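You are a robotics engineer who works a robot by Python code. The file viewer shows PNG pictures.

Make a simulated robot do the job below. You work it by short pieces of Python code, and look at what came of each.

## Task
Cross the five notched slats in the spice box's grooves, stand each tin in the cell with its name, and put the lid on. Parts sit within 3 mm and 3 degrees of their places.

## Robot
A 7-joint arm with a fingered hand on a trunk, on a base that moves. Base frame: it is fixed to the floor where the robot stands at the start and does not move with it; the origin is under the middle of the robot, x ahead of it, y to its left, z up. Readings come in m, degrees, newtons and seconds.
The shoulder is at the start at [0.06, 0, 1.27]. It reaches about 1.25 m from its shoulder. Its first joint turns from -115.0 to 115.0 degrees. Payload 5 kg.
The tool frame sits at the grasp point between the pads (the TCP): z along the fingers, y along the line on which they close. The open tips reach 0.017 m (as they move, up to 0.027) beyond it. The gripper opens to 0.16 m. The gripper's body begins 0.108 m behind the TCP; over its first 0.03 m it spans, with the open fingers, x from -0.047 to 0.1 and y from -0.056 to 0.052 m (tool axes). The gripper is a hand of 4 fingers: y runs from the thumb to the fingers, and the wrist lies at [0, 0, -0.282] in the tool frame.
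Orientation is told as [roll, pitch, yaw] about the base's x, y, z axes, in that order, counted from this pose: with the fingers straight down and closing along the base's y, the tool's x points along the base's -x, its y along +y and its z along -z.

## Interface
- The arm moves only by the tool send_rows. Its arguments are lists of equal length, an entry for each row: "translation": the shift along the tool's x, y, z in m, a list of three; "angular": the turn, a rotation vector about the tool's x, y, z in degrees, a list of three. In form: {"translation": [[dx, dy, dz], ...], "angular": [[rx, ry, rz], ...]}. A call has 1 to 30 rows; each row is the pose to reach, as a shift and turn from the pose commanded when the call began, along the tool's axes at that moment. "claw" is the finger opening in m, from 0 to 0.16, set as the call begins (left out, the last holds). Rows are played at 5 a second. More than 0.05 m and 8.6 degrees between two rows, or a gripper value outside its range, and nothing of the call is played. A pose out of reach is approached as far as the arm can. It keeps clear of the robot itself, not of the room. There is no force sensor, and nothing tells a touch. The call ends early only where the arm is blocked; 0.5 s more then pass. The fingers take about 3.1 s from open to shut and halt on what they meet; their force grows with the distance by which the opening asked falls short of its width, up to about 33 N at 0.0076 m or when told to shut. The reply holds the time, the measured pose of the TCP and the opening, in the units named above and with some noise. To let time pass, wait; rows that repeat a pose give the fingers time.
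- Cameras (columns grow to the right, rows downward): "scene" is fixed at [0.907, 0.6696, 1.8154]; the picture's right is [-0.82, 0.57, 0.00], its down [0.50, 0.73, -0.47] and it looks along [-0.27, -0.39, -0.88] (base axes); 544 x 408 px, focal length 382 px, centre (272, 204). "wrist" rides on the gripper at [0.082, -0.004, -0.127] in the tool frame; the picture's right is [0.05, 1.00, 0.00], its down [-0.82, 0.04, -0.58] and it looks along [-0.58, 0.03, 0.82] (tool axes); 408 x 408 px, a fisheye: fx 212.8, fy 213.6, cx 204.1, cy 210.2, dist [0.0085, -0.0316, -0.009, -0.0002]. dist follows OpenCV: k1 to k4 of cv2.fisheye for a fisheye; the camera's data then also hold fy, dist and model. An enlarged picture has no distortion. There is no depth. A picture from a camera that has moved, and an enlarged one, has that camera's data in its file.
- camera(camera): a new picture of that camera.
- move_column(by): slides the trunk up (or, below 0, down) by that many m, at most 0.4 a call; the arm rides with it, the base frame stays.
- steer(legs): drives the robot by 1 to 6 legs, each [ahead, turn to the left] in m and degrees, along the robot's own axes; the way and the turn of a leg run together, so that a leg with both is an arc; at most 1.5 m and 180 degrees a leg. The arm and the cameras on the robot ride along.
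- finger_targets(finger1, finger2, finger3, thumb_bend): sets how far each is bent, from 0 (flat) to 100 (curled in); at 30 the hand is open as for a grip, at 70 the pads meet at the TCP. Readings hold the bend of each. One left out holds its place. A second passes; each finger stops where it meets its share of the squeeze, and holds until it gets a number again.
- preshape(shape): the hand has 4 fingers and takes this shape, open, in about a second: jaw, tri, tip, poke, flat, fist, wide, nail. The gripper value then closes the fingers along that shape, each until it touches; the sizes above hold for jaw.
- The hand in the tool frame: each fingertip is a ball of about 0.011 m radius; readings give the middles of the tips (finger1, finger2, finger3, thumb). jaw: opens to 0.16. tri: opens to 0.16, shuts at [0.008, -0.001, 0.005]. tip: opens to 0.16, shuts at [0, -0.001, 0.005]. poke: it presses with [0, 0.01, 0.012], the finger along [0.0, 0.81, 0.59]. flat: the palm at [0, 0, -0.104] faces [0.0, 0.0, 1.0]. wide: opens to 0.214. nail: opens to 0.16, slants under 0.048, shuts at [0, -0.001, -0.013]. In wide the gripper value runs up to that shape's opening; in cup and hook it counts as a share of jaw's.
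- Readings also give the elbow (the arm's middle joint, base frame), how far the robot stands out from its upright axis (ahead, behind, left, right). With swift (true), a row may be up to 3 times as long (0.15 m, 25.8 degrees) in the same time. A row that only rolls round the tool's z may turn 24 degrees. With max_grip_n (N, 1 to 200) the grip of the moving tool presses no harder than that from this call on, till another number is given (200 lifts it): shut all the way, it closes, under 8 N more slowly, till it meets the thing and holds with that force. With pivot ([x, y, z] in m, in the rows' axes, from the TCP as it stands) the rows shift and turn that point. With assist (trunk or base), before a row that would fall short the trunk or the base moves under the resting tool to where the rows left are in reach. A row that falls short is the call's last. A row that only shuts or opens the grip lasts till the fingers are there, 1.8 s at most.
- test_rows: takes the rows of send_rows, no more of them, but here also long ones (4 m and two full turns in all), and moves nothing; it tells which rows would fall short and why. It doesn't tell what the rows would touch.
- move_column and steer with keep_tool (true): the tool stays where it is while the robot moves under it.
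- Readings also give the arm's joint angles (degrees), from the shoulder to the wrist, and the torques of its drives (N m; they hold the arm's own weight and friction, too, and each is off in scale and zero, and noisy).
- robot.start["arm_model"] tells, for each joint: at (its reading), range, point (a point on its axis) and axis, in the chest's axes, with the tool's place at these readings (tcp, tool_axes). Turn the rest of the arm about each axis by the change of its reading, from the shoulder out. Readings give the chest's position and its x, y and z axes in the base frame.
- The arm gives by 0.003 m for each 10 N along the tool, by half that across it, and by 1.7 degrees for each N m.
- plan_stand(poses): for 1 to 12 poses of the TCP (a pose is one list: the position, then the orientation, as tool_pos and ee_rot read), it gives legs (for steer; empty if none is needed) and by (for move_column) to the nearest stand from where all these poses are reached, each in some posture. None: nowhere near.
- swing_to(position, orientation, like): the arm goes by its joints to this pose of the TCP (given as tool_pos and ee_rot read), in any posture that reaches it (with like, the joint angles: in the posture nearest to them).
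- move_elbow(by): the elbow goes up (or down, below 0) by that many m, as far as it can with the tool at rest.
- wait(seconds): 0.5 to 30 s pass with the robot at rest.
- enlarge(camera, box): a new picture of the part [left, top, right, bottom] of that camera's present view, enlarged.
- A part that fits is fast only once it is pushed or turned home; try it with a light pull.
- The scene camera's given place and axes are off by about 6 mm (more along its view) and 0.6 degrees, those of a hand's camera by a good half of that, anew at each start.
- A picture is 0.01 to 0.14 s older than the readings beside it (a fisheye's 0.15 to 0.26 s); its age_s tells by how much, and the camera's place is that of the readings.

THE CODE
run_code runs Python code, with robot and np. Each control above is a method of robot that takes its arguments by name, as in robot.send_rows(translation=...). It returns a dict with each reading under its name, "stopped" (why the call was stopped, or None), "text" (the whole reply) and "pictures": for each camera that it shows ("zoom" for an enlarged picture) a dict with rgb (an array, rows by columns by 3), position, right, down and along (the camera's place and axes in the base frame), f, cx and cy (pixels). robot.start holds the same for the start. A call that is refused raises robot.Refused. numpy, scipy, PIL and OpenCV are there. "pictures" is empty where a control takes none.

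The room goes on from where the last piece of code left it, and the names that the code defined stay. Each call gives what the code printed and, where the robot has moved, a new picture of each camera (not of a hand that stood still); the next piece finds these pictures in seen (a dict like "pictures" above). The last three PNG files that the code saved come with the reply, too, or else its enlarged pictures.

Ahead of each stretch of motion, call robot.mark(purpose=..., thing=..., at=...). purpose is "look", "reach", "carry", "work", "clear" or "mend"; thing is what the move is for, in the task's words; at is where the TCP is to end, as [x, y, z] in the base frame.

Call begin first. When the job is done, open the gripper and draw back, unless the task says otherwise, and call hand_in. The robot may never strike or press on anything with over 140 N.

Request:
begin()

```text
The code runs in /workdir/runs/start0.
clock: 0.0
tool_pos: [0.6094, -0.1905, 1.1518]
ee_rot: [0.0, -0.1, 0.0]
finger_gap: 0.16
shape: jaw
bend: [30.0, 30.0, 30.0, 30.0]
fingertips: [[0.03, 0.0899, 0.0066], [0.0008, 0.0908, 0.0071], [-0.0304, 0.0891, 0.0075], [0.0005, -0.0915, 0.0042]]
joint angles: [41.7, 23.0, 27.5, 112.8, -14.1, 47.5, -96.5]
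joint torques: [-0.4, -28.38, 3.57, -12.73, 0.11, -0.21, -0.05]
elbow: [0.2469, -0.135, 1.714]
trunk travel left (down, up): [-0.625, 0.365]
robot x, y, heading: [-0.0014, -0.0026, 0.0]
stands out: [0.668, 0.31, 0.35, 0.35]
chest position: [0.0, -0.0006, 1.2693]
chest axes: [[1.0, 0.0, -0.0001], [0.0, 1.0, 0.0], [0.0001, 0.0, 1.0]]
at 0 s; pictures: scene, wrist
```

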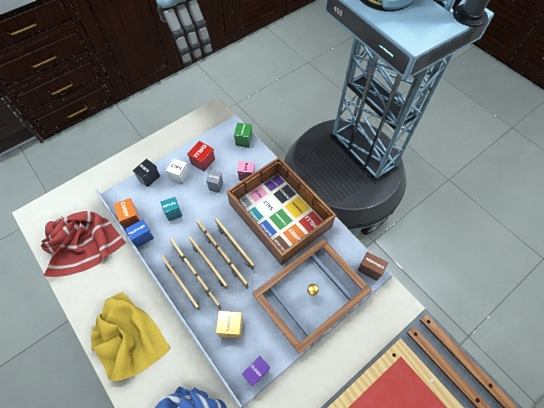

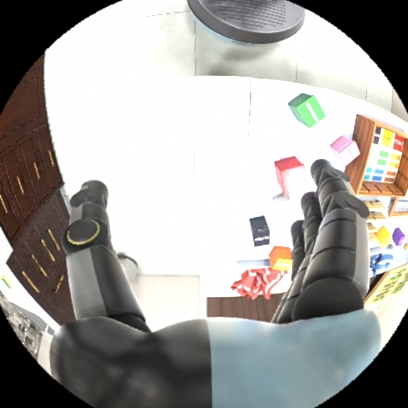

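```python
import numpy as np, cv2
from PIL import Image
print(robot.start.keys())
print(robot.start['arm_model'])
for k,v in robot.start['pictures'].items():
    print(k,{a:b for a,b in v.items() if a!='rgb'})
z=robot.enlarge(camera='scene',box=[215,150,345,280])
print(z['text'])
print({a:b for a,b in z['pictures']['zoom'].items() if a!='rgb'}, z['pictures']['zoom']['rgb'].shape)
z=robot.enlarge(camera='scene',box=[150,200,270,320])
z=robot.enlarge(camera='scene',box=[100,110,270,260])
```

```text
dict_keys(['stopped', 'text', 'clock', 'tool_pos', 'ee_rot', 'finger_gap', 'shape', 'bend', 'fingertips', 'joint angles', 'joint torques', 'elbow', 'trunk travel left (down, up)', 'robot x, y, heading', 'stands out', 'chest position', 'chest axes', 'pictures', 'arm_model'])
{'at': [41.72, 22.96, 27.47, 112.81, -14.07, 47.46, -96.53], 'range': [[-112.0, 112.0], [-18.0, 155.0], [-147.0, 147.0], [2.0, 147.0], [-164.0, 164.0], [-115.0, 115.0], [-172.0, 172.0]], 'point': [[0.0599, 0.0, -0.0999], [0.0599, 0.0, 0.0001], [0.1035, -0.0388, 0.138], [0.2448, -0.1382, 0.4448], [0.3798, -0.1641, 0.376], [0.6092, -0.1902, 0.1642], [0.6092, -0.1901, 0.0942]], 'axis': [[0.0001, 0.0, -1.0], [0.6655, 0.7464, 0.0], [0.2911, -0.2596, 0.9208], [0.2735, 0.9449, 0.1799], [0.7322, -0.0832, -0.676], [0.1136, 0.9935, 0.0008], [0.0002, 0.0008, -1.0]], 'slides': [False, False, False, False, False, False, False], 'tcp': [0.6092, -0.19, -0.1176], 'tool_axes': [[-1.0, 0.0, -0.0002], [0.0, 1.0, 0.0008], [0.0002, 0.0008, -1.0]]}
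scene {'position': array([0.907 , 0.6696, 1.8154]), 'right': array([-0.8248,  0.5654,  0.    ]), 'down': array([ 0.4987,  0.7276, -0.4711]), 'along': array([-0.2663, -0.3886, -0.8821]), 'f': 381.8, 'cx': 272.0, 'cy': 204.0, 'age_s': 0.052}
wrist {'position': array([ 0.5277, -0.1941,  1.2793]), 'right': array([-0.0518,  0.9987, -0.0012]), 'down': array([0.8153, 0.0429, 0.5774]), 'along': array([ 0.5767,  0.0289, -0.8165]), 'f': 212.8, 'cx': 204.1, 'cy': 210.2, 'fy': 213.6, 'dist': array([ 0.0085, -0.0316, -0.009 , -0.0002]), 'model': 'fisheye', 'age_s': 0.204}
3.14 times; it has an f, cx and cy of its own
{'position': array([0.907 , 0.6696, 1.8154]), 'right': array([-0.8248,  0.5654,  0.    ]), 'down': array([ 0.4987,  0.7276, -0.4711]), 'along': array([-0.2663, -0.3886, -0.8821]), 'f': 1198.2, 'cx': 246.9, 'cy': 169.5, 'age_s': 0.052} (408, 544, 3)
at 0 s; pictures: 002_zoom.png, 003_zoom.png, 004_zoom.png
```

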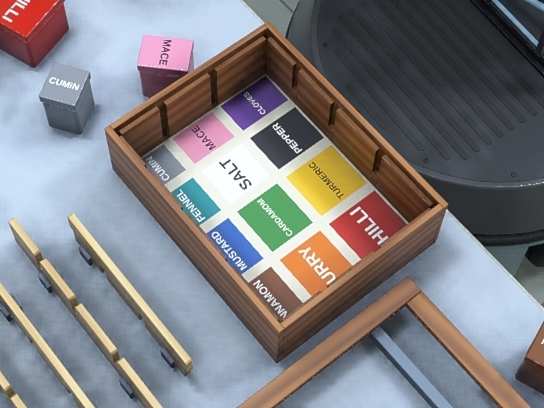

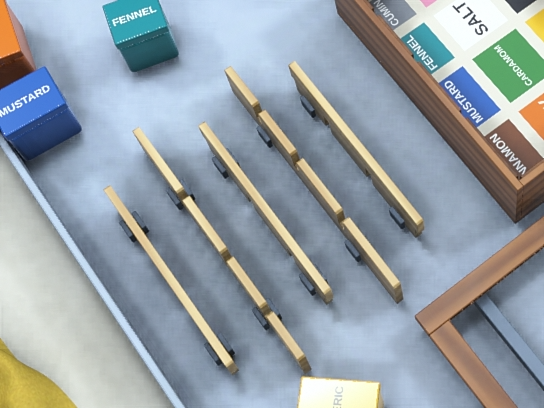

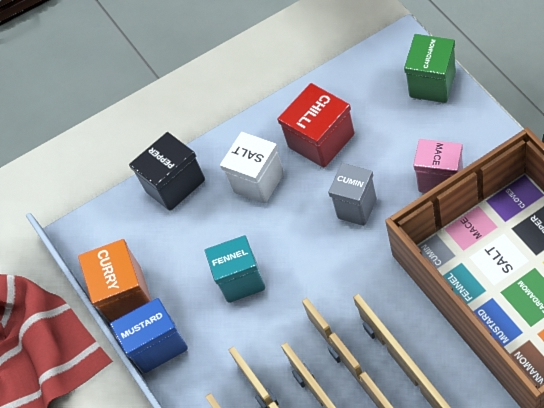

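```python
import pickle
SC={k:v for k,v in robot.start['pictures']['scene'].items() if k!='rgb'}
def mosaic(x0,y0,x1,y1,S=6,cam='scene',n=1):
    W=int((x1-x0)*S);H=int((y1-y0)*S)
    acc=np.zeros((H,W,3));cnt=np.zeros((H,W,1))
    tw,th=90,68
    xs=np.arange(x0,x1,84);ys=np.arange(y0,y1,62)
    for yy in ys:
        for xx in xs:
          for _ in range(n):
            xa=min(xx,544-tw);ya=min(yy,408-th)
            p=robot.enlarge(camera=cam,box=[int(xa),int(ya),int(xa+tw),int(ya+th)])['pictures']['zoom']
            s=p['f']/SC['f']
            # mosaic px (u,v): orig coordinate = x0+ (u+.5)/S
            k=S/s
            M=np.array([[k,0,(SC['cx']-x0)*S-k*p['cx']+0.5*k-0.5],[0,k,(SC['cy']-y0)*S-k*p['cy']+0.5*k-0.5]])
            im=cv2.warpAffine(p['rgb'].astype(np.float32),M,(W,H),flags=cv2.INTER_LINEAR)
            m=cv2.warpAffine(np.ones(p['rgb'].shape[:2],np.float32),M,(W,H),flags=cv2.INTER_LINEAR)
            m=(m>0.999)[...,None]
            acc+=im*m;cnt+=m
    return (acc/np.maximum(cnt,1)).astype(np.uint8)
M0=mosaic(90,100,410,408)
print(M0.shape)
Image.fromarray(M0).save('M0.png')
def crop(M,x0,y0,x1,y1,name,org=(90,100),S=6,up=1):
    c=M[int((y0-org[1])*S):int((y1-org[1])*S),int((x0-org[0])*S):int((x1-org[0])*S)]
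    if up!=1:c=cv2.resize(c,None,fx=up,fy=up,interpolation=cv2.INTER_CUBIC)
    Image.fromarray(c).save(name)
crop(M0,220,150,345,275,'box.png',up=1.5)
crop(M0,155,210,265,320,'slats.png',up=1.5)
```

```text
(1848, 1920, 3)
at 0 s; pictures: M0.png, box.png, slats.png
```

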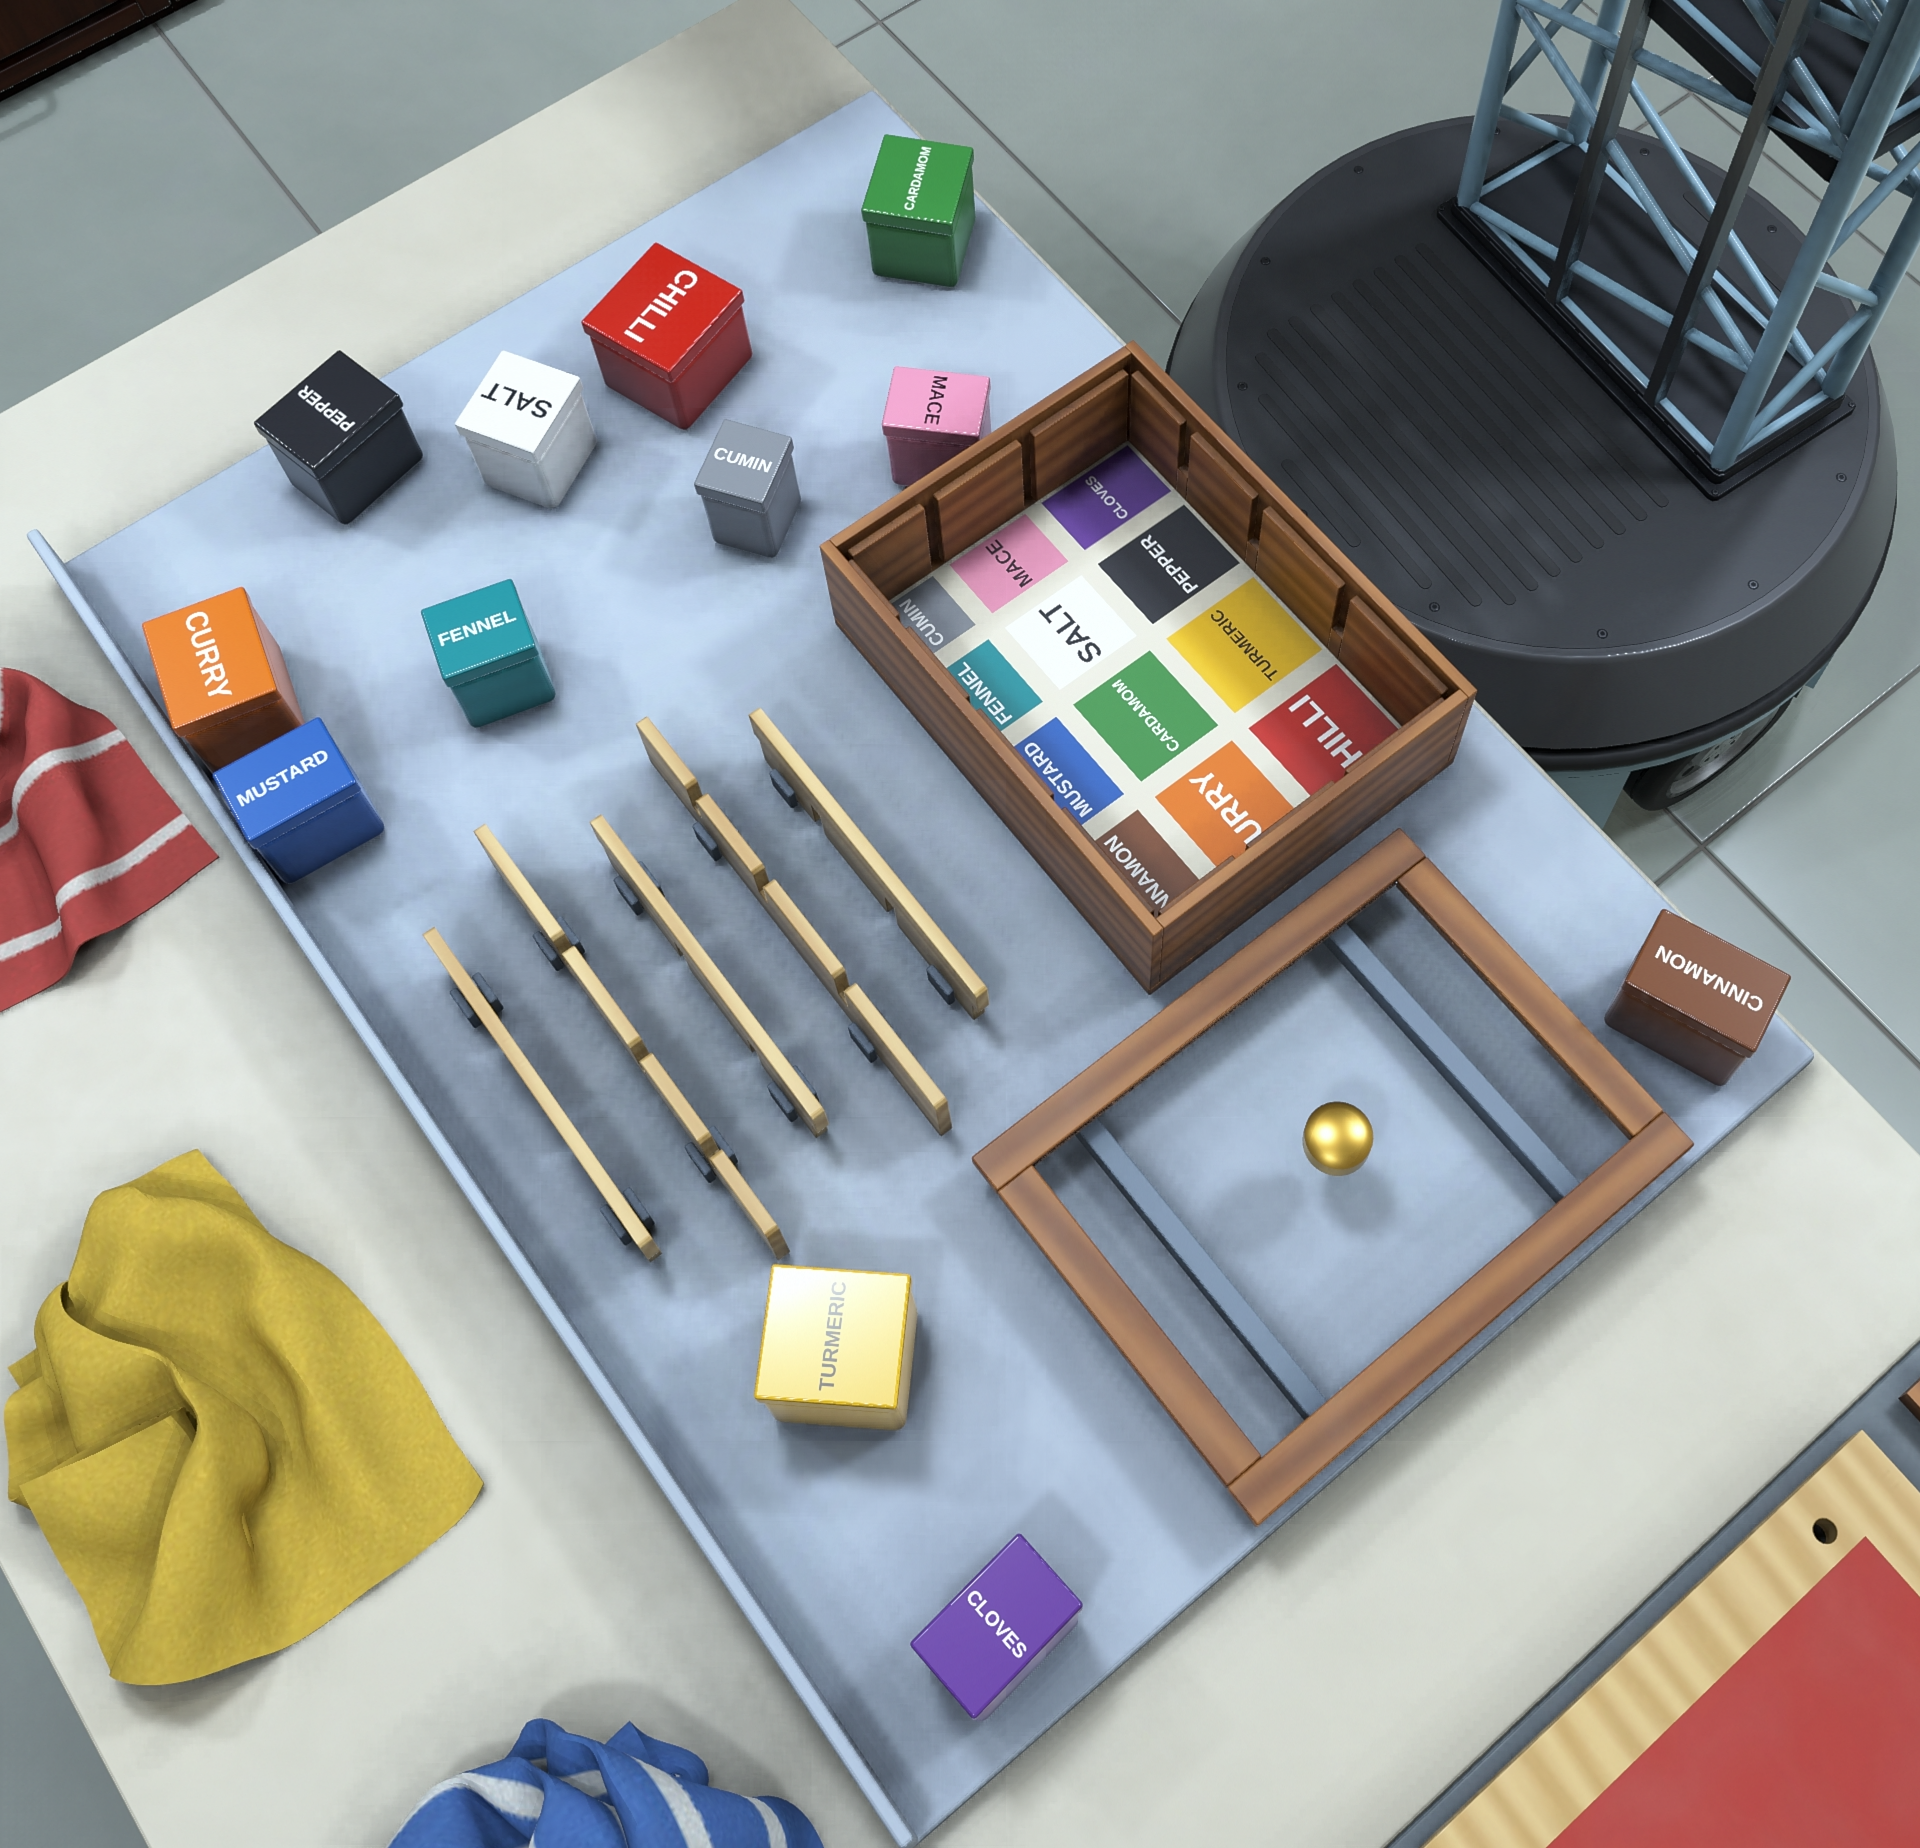

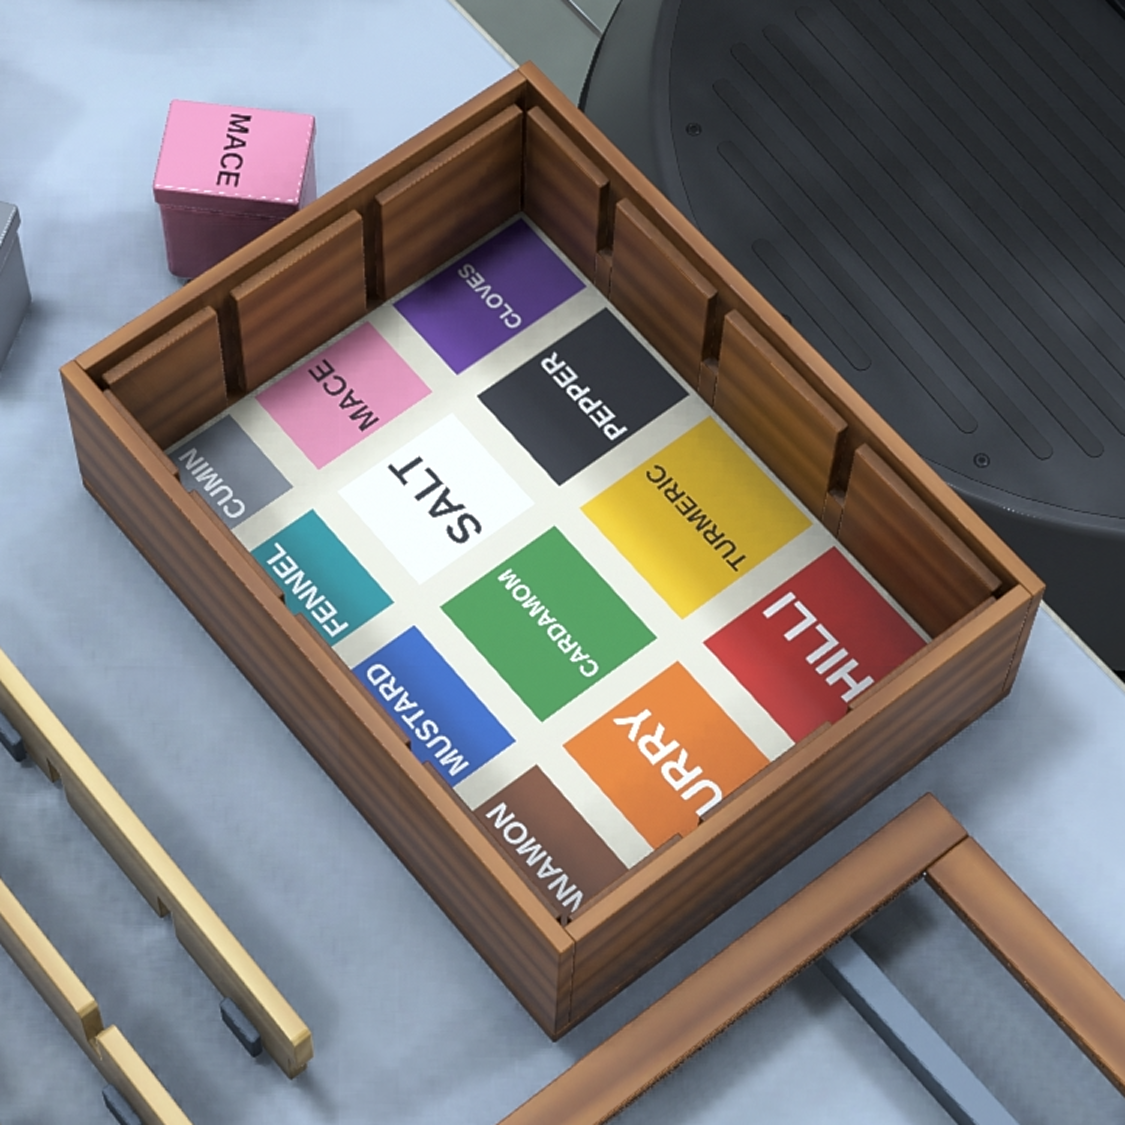

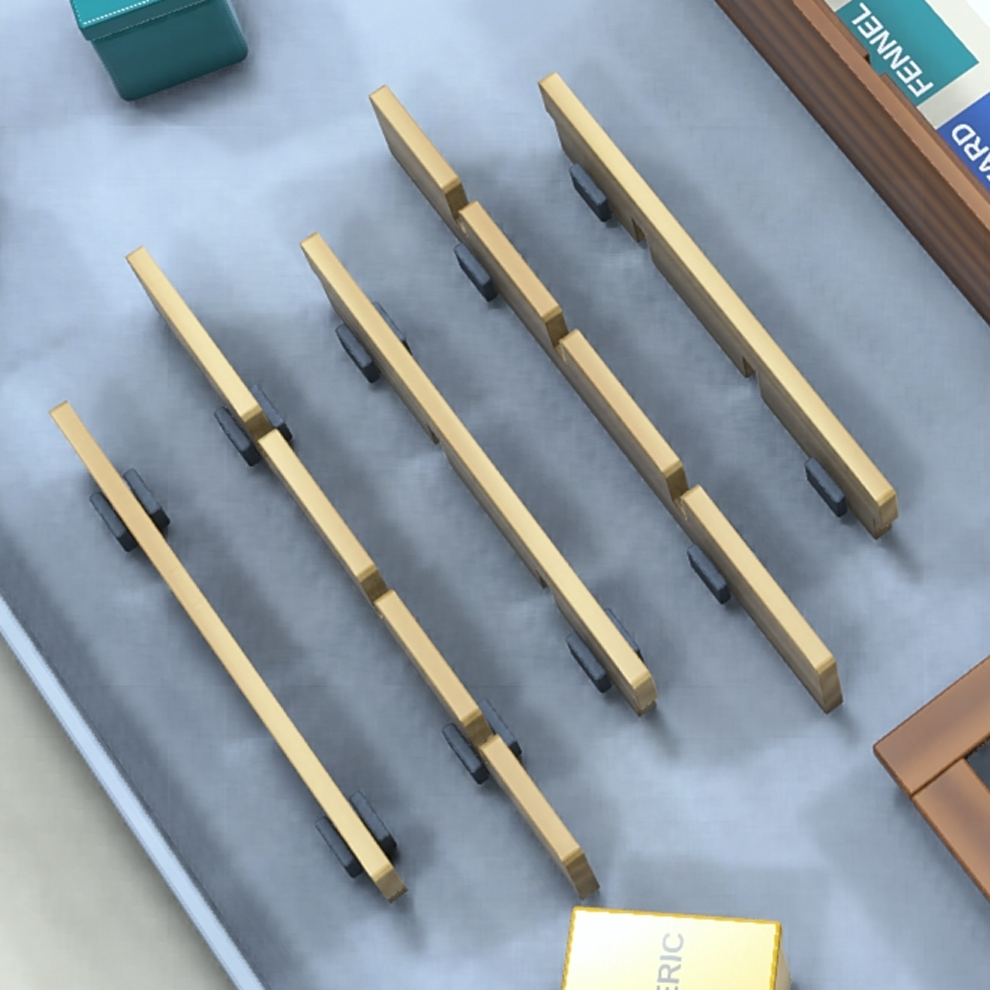

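```python
import os
os.makedirs('im',exist_ok=True)
Z=[]
for box in ([330,100,408,210],[240,80,360,200],[230,190,330,300],[340,180,408,290]):
    z=robot.enlarge(camera='wrist',box=box)
    p=z['pictures']['zoom'];Z.append(p)
    print(z['text'],{a:b for a,b in p.items() if a!='rgb'},p['rgb'].shape)
Image.fromarray(np.vstack([np.hstack([Z[0]['rgb'],Z[1]['rgb']]),np.hstack([Z[2]['rgb'],Z[3]['rgb']])])).save('w0.png')
z=robot.enlarge(camera='scene',box=[140,0,230,68])
Image.fromarray(z['pictures']['zoom']['rgb']).save('hand.png')
```

```text
0.89 times; it has an f, cx and cy of its own {'position': array([ 0.5277, -0.1941,  1.2793]), 'right': array([-0.0518,  0.9987, -0.0012]), 'down': array([0.8153, 0.0429, 0.5774]), 'along': array([ 0.5767,  0.0289, -0.8165]), 'f': 190.4, 'cx': -0.4, 'cy': 408.0, 'age_s': 0.204} (408, 408, 3)
1.96 times; it has an f, cx and cy of its own {'position': array([ 0.5277, -0.1941,  1.2793]), 'right': array([-0.0518,  0.9987, -0.0012]), 'down': array([0.8153, 0.0429, 0.5774]), 'along': array([ 0.5767,  0.0289, -0.8165]), 'f': 416.3, 'cx': -71.1, 'cy': 413.1, 'age_s': 0.204} (408, 408, 3)
3.06 times; it has an f, cx and cy of its own {'position': array([ 0.5277, -0.1941,  1.2793]), 'right': array([-0.0518,  0.9987, -0.0012]), 'down': array([0.8153, 0.0429, 0.5774]), 'along': array([ 0.5767,  0.0289, -0.8165]), 'f': 651.4, 'cx': -73.5, 'cy': 70.1, 'age_s': 0.204} (408, 408, 3)
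1.93 times; it has an f, cx and cy of its own {'position': array([ 0.5277, -0.1941,  1.2793]), 'right': array([-0.0518,  0.9987, -0.0012]), 'down': array([0.8153, 0.0429, 0.5774]), 'along': array([ 0.5767,  0.0289, -0.8165]), 'f': 410.7, 'cx': -307.9, 'cy': 111.0, 'age_s': 0.204} (408, 408, 3)
at 0 s; pictures: w0.png, hand.png
```

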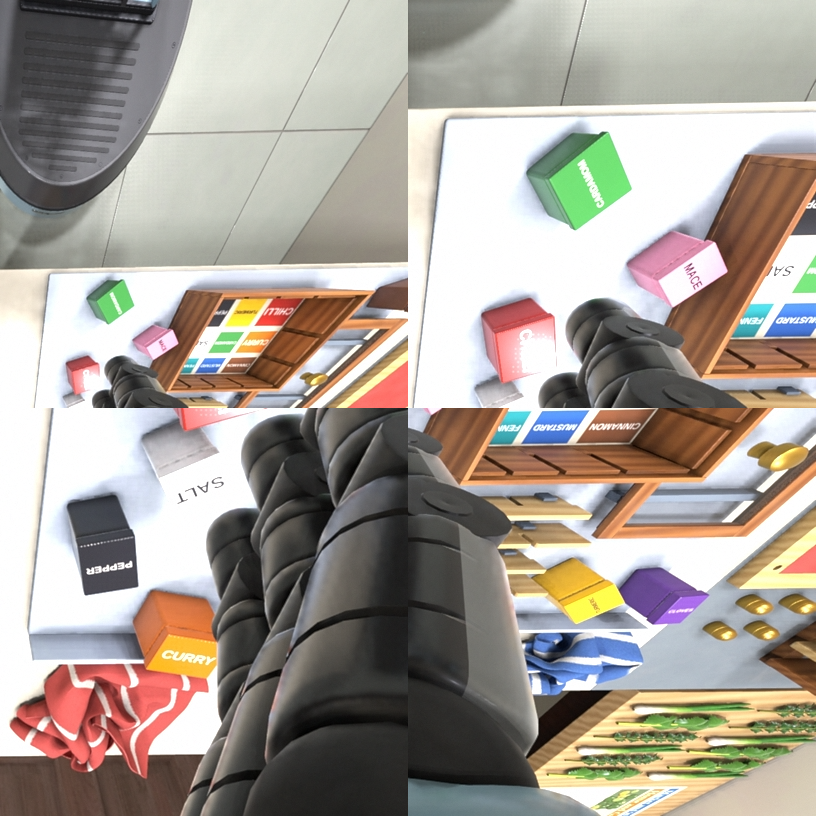

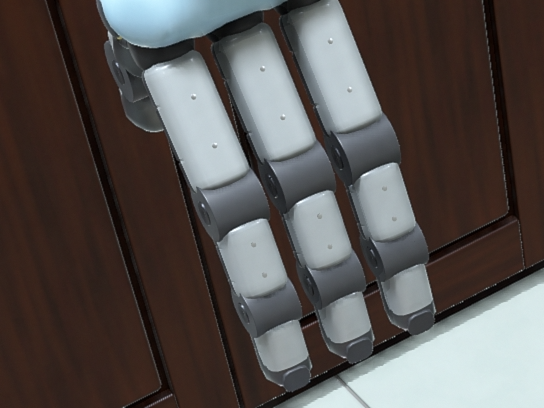

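```python
lib=r'''
import numpy as np, cv2
from PIL import Image, ImageDraw
from scipy.spatial.transform import Rotation as Rot
from scipy.optimize import least_squares
def camR(c):
    R=np.array([c['right'],c['down'],c['along']],float)
    U,s,Vt=np.linalg.svd(R);return U@Vt
def proj(c,P):
    P=np.asarray(P,float);q=(P-c['position'])@camR(c).T
    if c.get('model')=='fisheye':
        r=np.hypot(q[...,0],q[...,1])+1e-12;th=np.arctan2(r,q[...,2]);k=c['dist']
        td=th*(1+k[0]*th**2+k[1]*th**4+k[2]*th**6+k[3]*th**8)
        return np.stack([c['cx']+c['f']*td*q[...,0]/r,c['cy']+c['fy']*td*q[...,1]/r],-1)
    return np.stack([c['cx']+c['f']*q[...,0]/q[...,2],c['cy']+c.get('fy',c['f'])*q[...,1]/q[...,2]],-1)
def ray(c,uv):
    uv=np.asarray(uv,float);x=(uv[...,0]-c['cx'])/c['f'];y=(uv[...,1]-c['cy'])/c.get('fy',c['f'])
    if c.get('model')=='fisheye':
        td=np.hypot(x,y)+1e-12;th=td.copy();k=c['dist']
        for i in range(30): th=td/(1+k[0]*th**2+k[1]*th**4+k[2]*th**6+k[3]*th**8)
        d=np.stack([np.sin(th)*x/td,np.sin(th)*y/td,np.cos(th)],-1)
    else: d=np.stack([x,y,np.ones_like(x)],-1)
    d=d@camR(c);return d/np.linalg.norm(d,axis=-1,keepdims=True)
def onz(c,uv,z):
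    d=ray(c,uv);t=(z-c['position'][2])/d[...,2];return c['position']+d*np.asarray(t)[...,None]
def tri(obs):
    A=np.zeros((3,3));b=np.zeros(3);L=[]
    for c,uv in obs:
        d=ray(c,uv);M=np.eye(3)-np.outer(d,d);A+=M;b+=M@c['position'];L.append((M,c['position']))
    P=np.linalg.solve(A,b);return P,[round(float(np.linalg.norm(M@(P-o))),4) for M,o in L]
def meta(p): return {a:b for a,b in p.items() if a!='rgb'}
def virt(c,P,f,W,H,downhint=None):
    a=np.asarray(P,float)-c['position'];a/=np.linalg.norm(a)
    dn=np.array(c['down'] if downhint is None else downhint,float);dn=dn-a*(dn@a);dn/=np.linalg.norm(dn)
    return dict(position=np.array(c['position']),right=np.cross(dn,a),down=dn,along=a,f=f,cx=W/2,cy=H/2,W=W,H=H)
def sample(p,D):
    # D: directions in base axes
    uv=proj(p,p['position']+D).astype(np.float32)-0.5
    ok=(D@np.array(p['along'])>0.02)&(uv[...,0]>=0)&(uv[...,1]>=0)&(uv[...,0]<=p['rgb'].shape[1]-1)&(uv[...,1]<=p['rgb'].shape[0]-1)
    return cv2.remap(p['rgb'],uv[...,0],uv[...,1],cv2.INTER_CUBIC),ok
'''
open('lib.py','w').write(lib);exec(lib)
def view(cam,P,f=1200,W=900,H=900,tile=56,base=None,downhint=None):
    """virtual pinhole view of a standing camera, stitched from enlargements"""
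    if base is None: base=robot.camera(camera=cam)['pictures'][cam]
    v=virt(base,P,f,W,H,downhint)
    g=np.stack(np.meshgrid(np.arange(W)+.5,np.arange(H)+.5),-1);D=ray(v,g)
    uv=proj(base,base['position']+D)
    im,ok=sample(base,D);out=im.astype(np.float32);best=np.full((H,W),1e9)
    h0,w0=base['rgb'].shape[:2]
    tw=tile if cam=='wrist' else 90;th=tile if cam=='wrist' else 68
    sx,sy=tw-8,th-8
    cells=set(map(tuple,np.floor(uv[ok][::7]/[sx,sy]).astype(int)))
    for (i,j) in sorted(cells):
        xa=int(np.clip(i*sx-4,0,w0-tw));ya=int(np.clip(j*sy-4,0,h0-th))
        try: p=robot.enlarge(camera=cam,box=[xa,ya,xa+tw,ya+th])['pictures']['zoom']
        except robot.Refused as e: continue
        for k in ('position','right','down','along'): p[k]=base[k]
        sel=(uv[...,0]>=xa-10)&(uv[...,0]<=xa+tw+10)&(uv[...,1]>=ya-10)&(uv[...,1]<=ya+th+10)
        ys,xs=np.where(sel)
        if len(ys)==0: continue
        s=(slice(ys.min(),ys.max()+1),slice(xs.min(),xs.max()+1))
        t,o=sample(p,D[s])
        dd=np.maximum(abs(uv[s][...,0]-xa-tw/2)/tw,abs(uv[s][...,1]-ya-th/2)/th)
        o&=dd<best[s]
        out[s][o]=t[o];best[s][o]=dd[o]
    v['rgb']=out.astype(np.uint8);return v
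MC=dict(SC);MC['f']=SC['f']*6;MC['cx']=(SC['cx']-90)*6;MC['cy']=(SC['cy']-100)*6;MC['rgb']=M0
W0=robot.start['pictures']['wrist']
d=ray(W0,[345,165]);V0=view('wrist',W0['position']+d,f=1200,W=1200,H=1000,base=W0)
Image.fromarray(V0['rgb']).save('v0.png')
```

```text
at 0 s; pictures: v0.png
```

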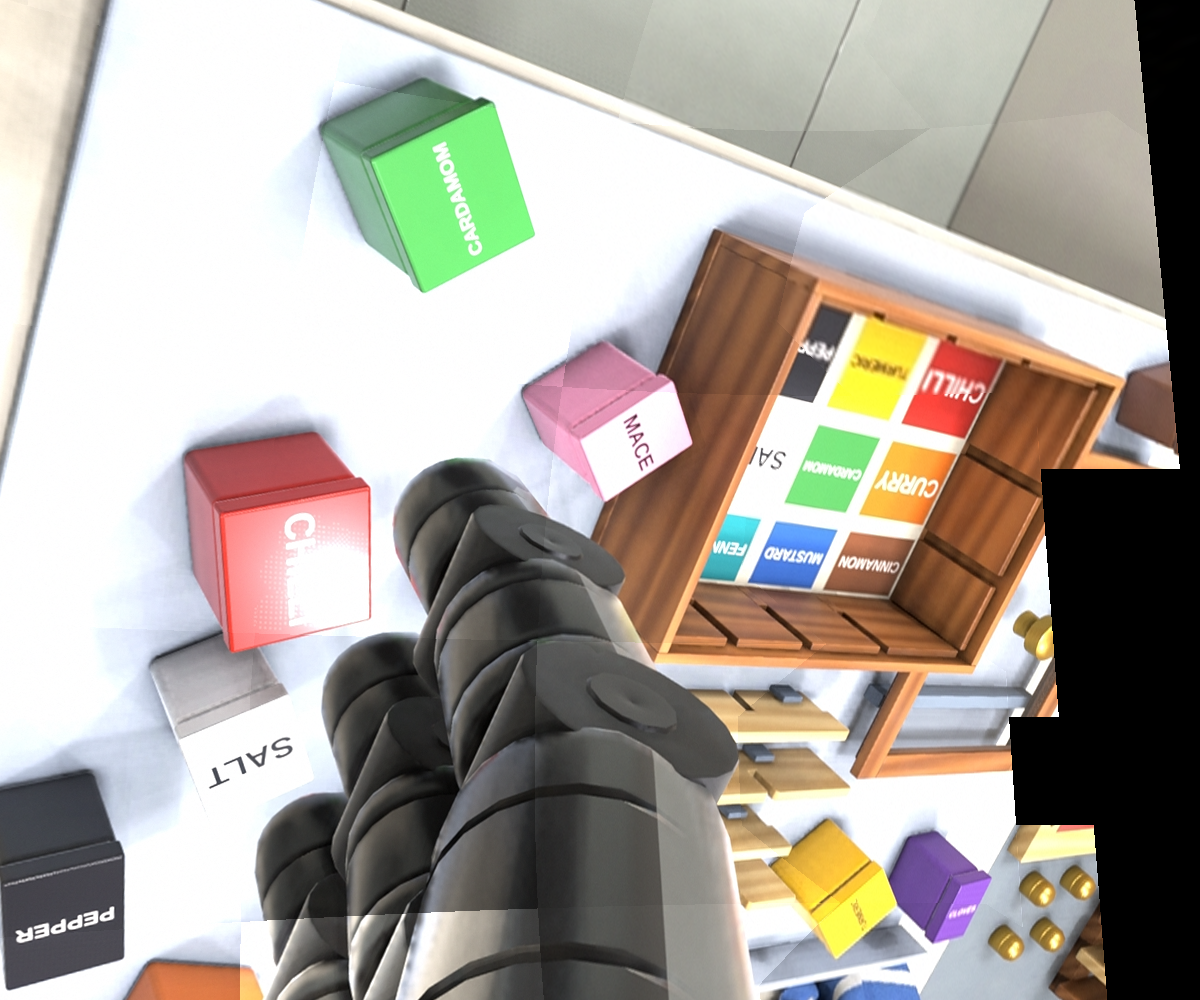

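```python
C0={'b1':((1131,343),(819,280)),'b2':((1476,692),(1123,380)),'b3':((1157,925),(975,669)),'b4':((820,545),(655,660)),
'ca1':((885,135),(371,158)),'ca2':((973,149),(492,101)),'ca3':((953,221),(535,235)),'ca4':((863,208),(423,292)),
'ch1':((743,291),(369,486)),'ch2':((673,372),(370,616)),'ch3':((655,243),(218,516)),'ch4':((583,321),(230,651)),
'l1':((1151,651),(820,426)),'l2':((1217,724),(879,436)),'l3':((1142,780),(851,512)),'l4':((1074,705),(785,504)),
'lid':((972,1159),(860,779)),'knob':((1338,1138),(1045,636))}
for k,(a,b) in C0.items():
    P,e=tri([(MC,a),(V0,b)]);print(k,P.round(4),e)
```

```text
b1 [0.5365 0.1635 0.9242] [0.0012, 0.0012]
b2 [0.5199 0.3992 0.9252] [0.0001, 0.0001]
b3 [0.6967 0.4089 0.9274] [0.0006, 0.0006]
b4 [0.7163 0.1747 0.9245] [0.0003, 0.0003]
ca1 [ 0.558  -0.0252  0.9025] [0.0007, 0.0007]
ca2 [0.5258 0.0079 0.9027] [0.0008, 0.0008]
ca3 [0.5611 0.0424 0.9056] [0.0002, 0.0002]
ca4 [0.5934 0.0095 0.9046] [0.0003, 0.0003]
ch1 [0.6687 0.0187 0.9036] [0.0006, 0.0006]
ch2 [0.7213 0.0407 0.9039] [0.0015, 0.0015]
ch3 [ 0.6902 -0.0319  0.9033] [0.0013, 0.0013]
ch4 [ 0.7426 -0.0099  0.9043] [0.0015, 0.0015]
l1 [0.604  0.2762 0.8599] [0.0002, 0.0002]
l2 [0.5999 0.3241 0.8585] [0.0001, 0.0001]
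l3 [0.6451 0.3288 0.8613] [0.0006, 0.0006]
l4 [0.6496 0.279  0.8598] [0.0001, 0.0001]
lid [0.8069 0.4353 0.8801] [0.0005, 0.0005]
knob [0.6816 0.5162 0.8961] [0.0008, 0.0008]
at 0 s; pictures: none, as the robot has not moved
```

```python
def ortho(p,x0,x1,y0,y1,z,s=4000,grid=0.01,name=None):
    # columns: +y, rows: +x
    W=int(round((y1-y0)*s));H=int(round((x1-x0)*s))
    Y,X=np.meshgrid(y0+(np.arange(W)+.5)/s,x0+(np.arange(H)+.5)/s)
    P=np.stack([X,Y,np.full_like(X,z)],-1)
    im,ok=sample(p,P-p['position']);im[~ok]=0
    I=Image.fromarray(im);d=ImageDraw.Draw(I)
    if grid:
        for y in np.arange(np.ceil(y0/grid)*grid,y1,grid):
            u=(y-y0)*s;d.line([u,0,u,8],fill=(255,0,0));
            if round(y/grid)%2==0:d.text((u+2,8),'%.2f'%y,fill=(255,0,0))
        for x in np.arange(np.ceil(x0/grid)*grid,x1,grid):
            v=(x-x0)*s;d.line([0,v,8,v],fill=(255,0,0))
            if round(x/grid)%2==0:d.text((10,v-5),'%.2f'%x,fill=(255,0,0))
    if name:I.save(name)
    return I
ortho(MC,0.48,1.06,-0.10,0.72,0.904,s=2000,name='o1.png')
ortho(MC,0.50,0.74,0.14,0.43,0.925,s=4000,name='o2.png')
ortho(MC,0.50,0.74,0.14,0.43,0.860,s=4000,name='o3.png');
```

```text
at 0 s; pictures: o1.png, o2.png, o3.png
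```

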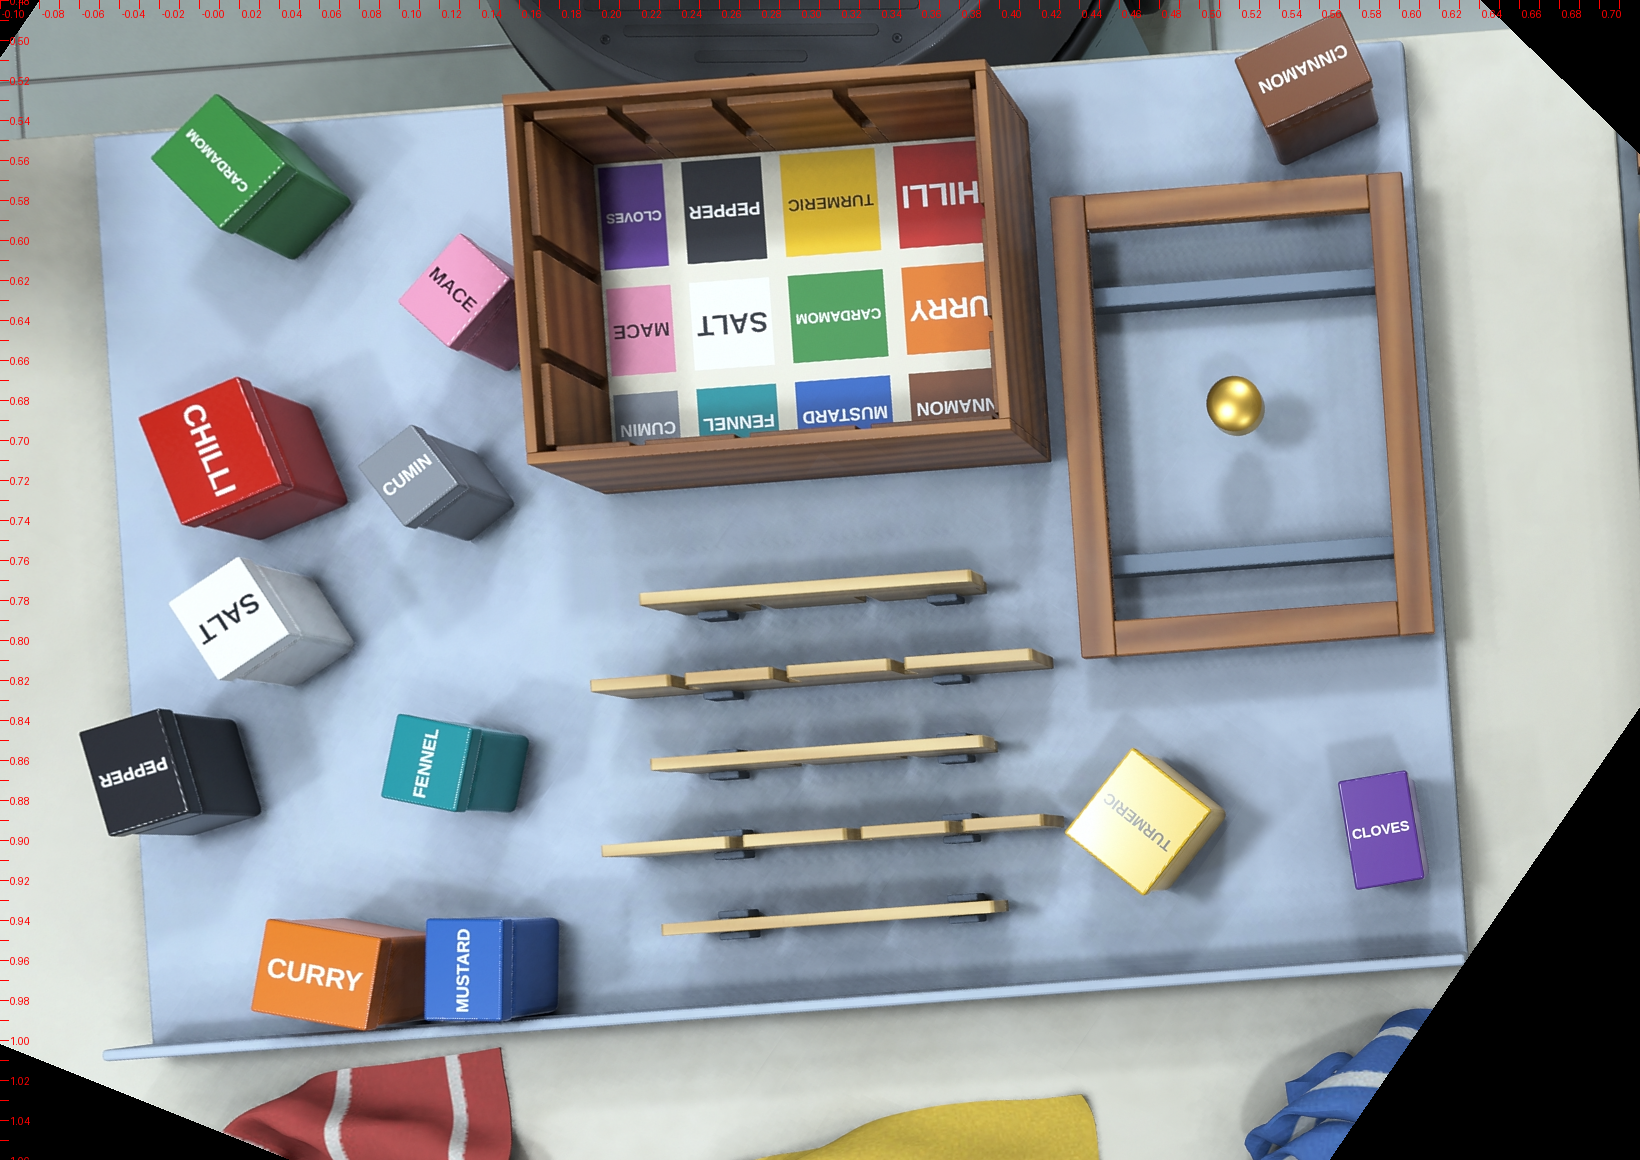

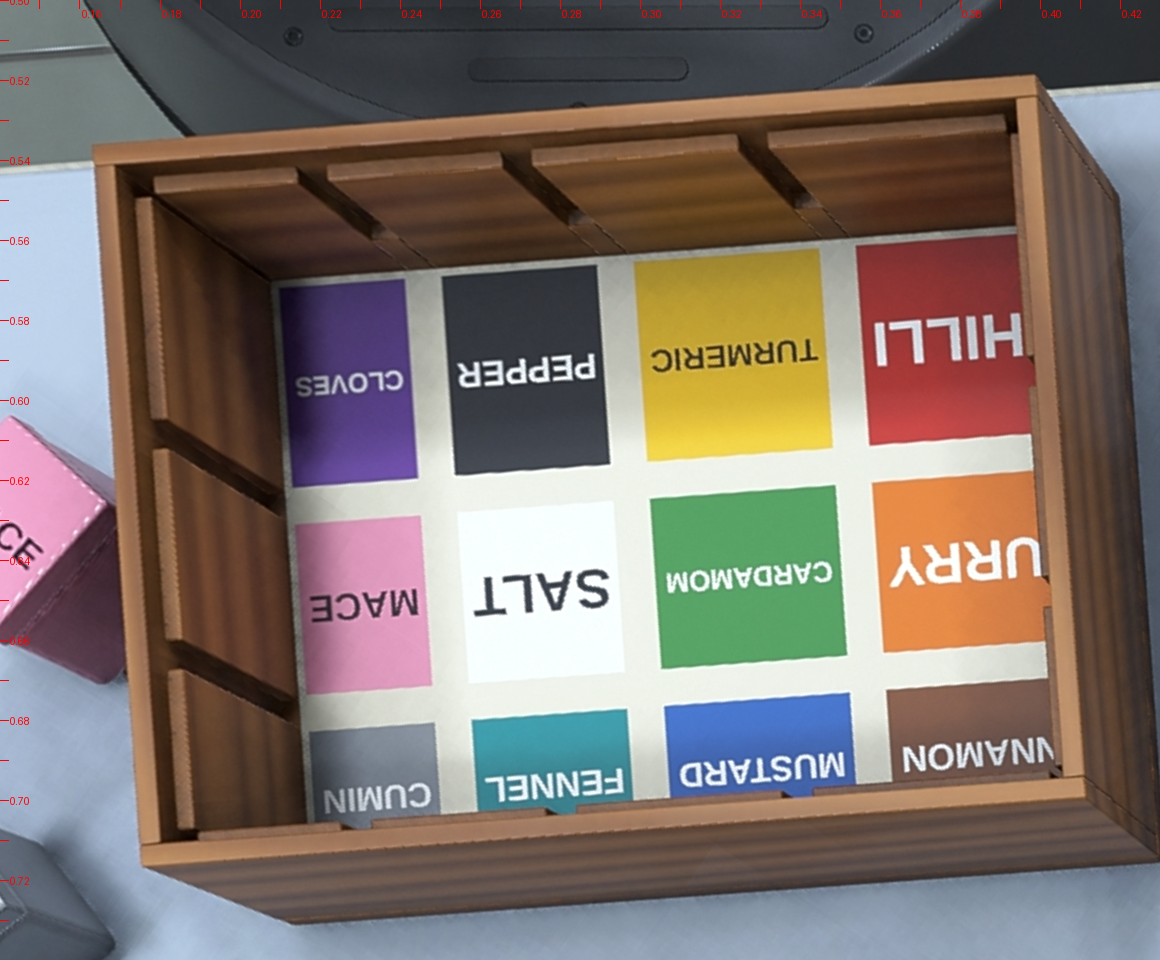

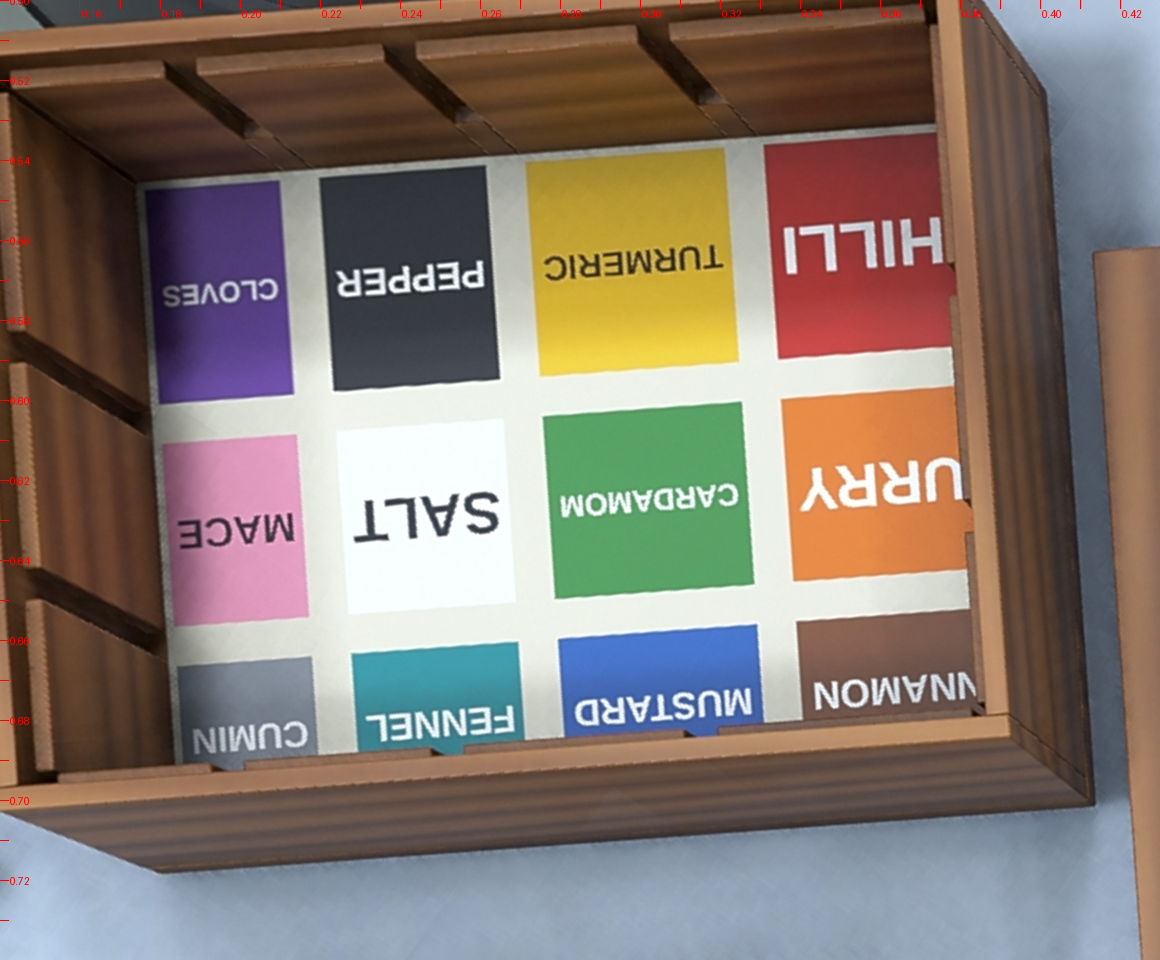

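```python
def zoomc(p,u,v,w,h,k,name=None,step=10):
    x0=int(u-w/2);y0=int(v-h/2)
    M=np.array([[k,0,-x0*k+0.5*k-0.5],[0,k,-y0*k+0.5*k-0.5]],float)
    im=cv2.warpAffine(p['rgb'],M,(int(w*k),int(h*k)),flags=cv2.INTER_CUBIC)
    I=Image.fromarray(im);d=ImageDraw.Draw(I)
    for x in range(-(-x0//step)*step,x0+w,step):
        d.line([(x-x0)*k,0,(x-x0)*k,6],fill=(255,0,0))
        if x%(2*step)==0:d.text(((x-x0)*k+2,6),str(x),fill=(255,0,0))
    for y in range(-(-y0//step)*step,y0+h,step):
        d.line([0,(y-y0)*k,6,(y-y0)*k],fill=(255,0,0))
        if y%(2*step)==0:d.text((8,(y-y0)*k-5),str(y),fill=(255,0,0))
    if name:I.save(name)
    return I
zoomc(V0,870,760,400,300,3,'a.png')
zoomc(MC,880,1060,260,200,5,'b.png')
zoomc(MC,720,790,260,200,5,'c.png');
```

```text
at 0 s; pictures: a.png, b.png, c.png
```

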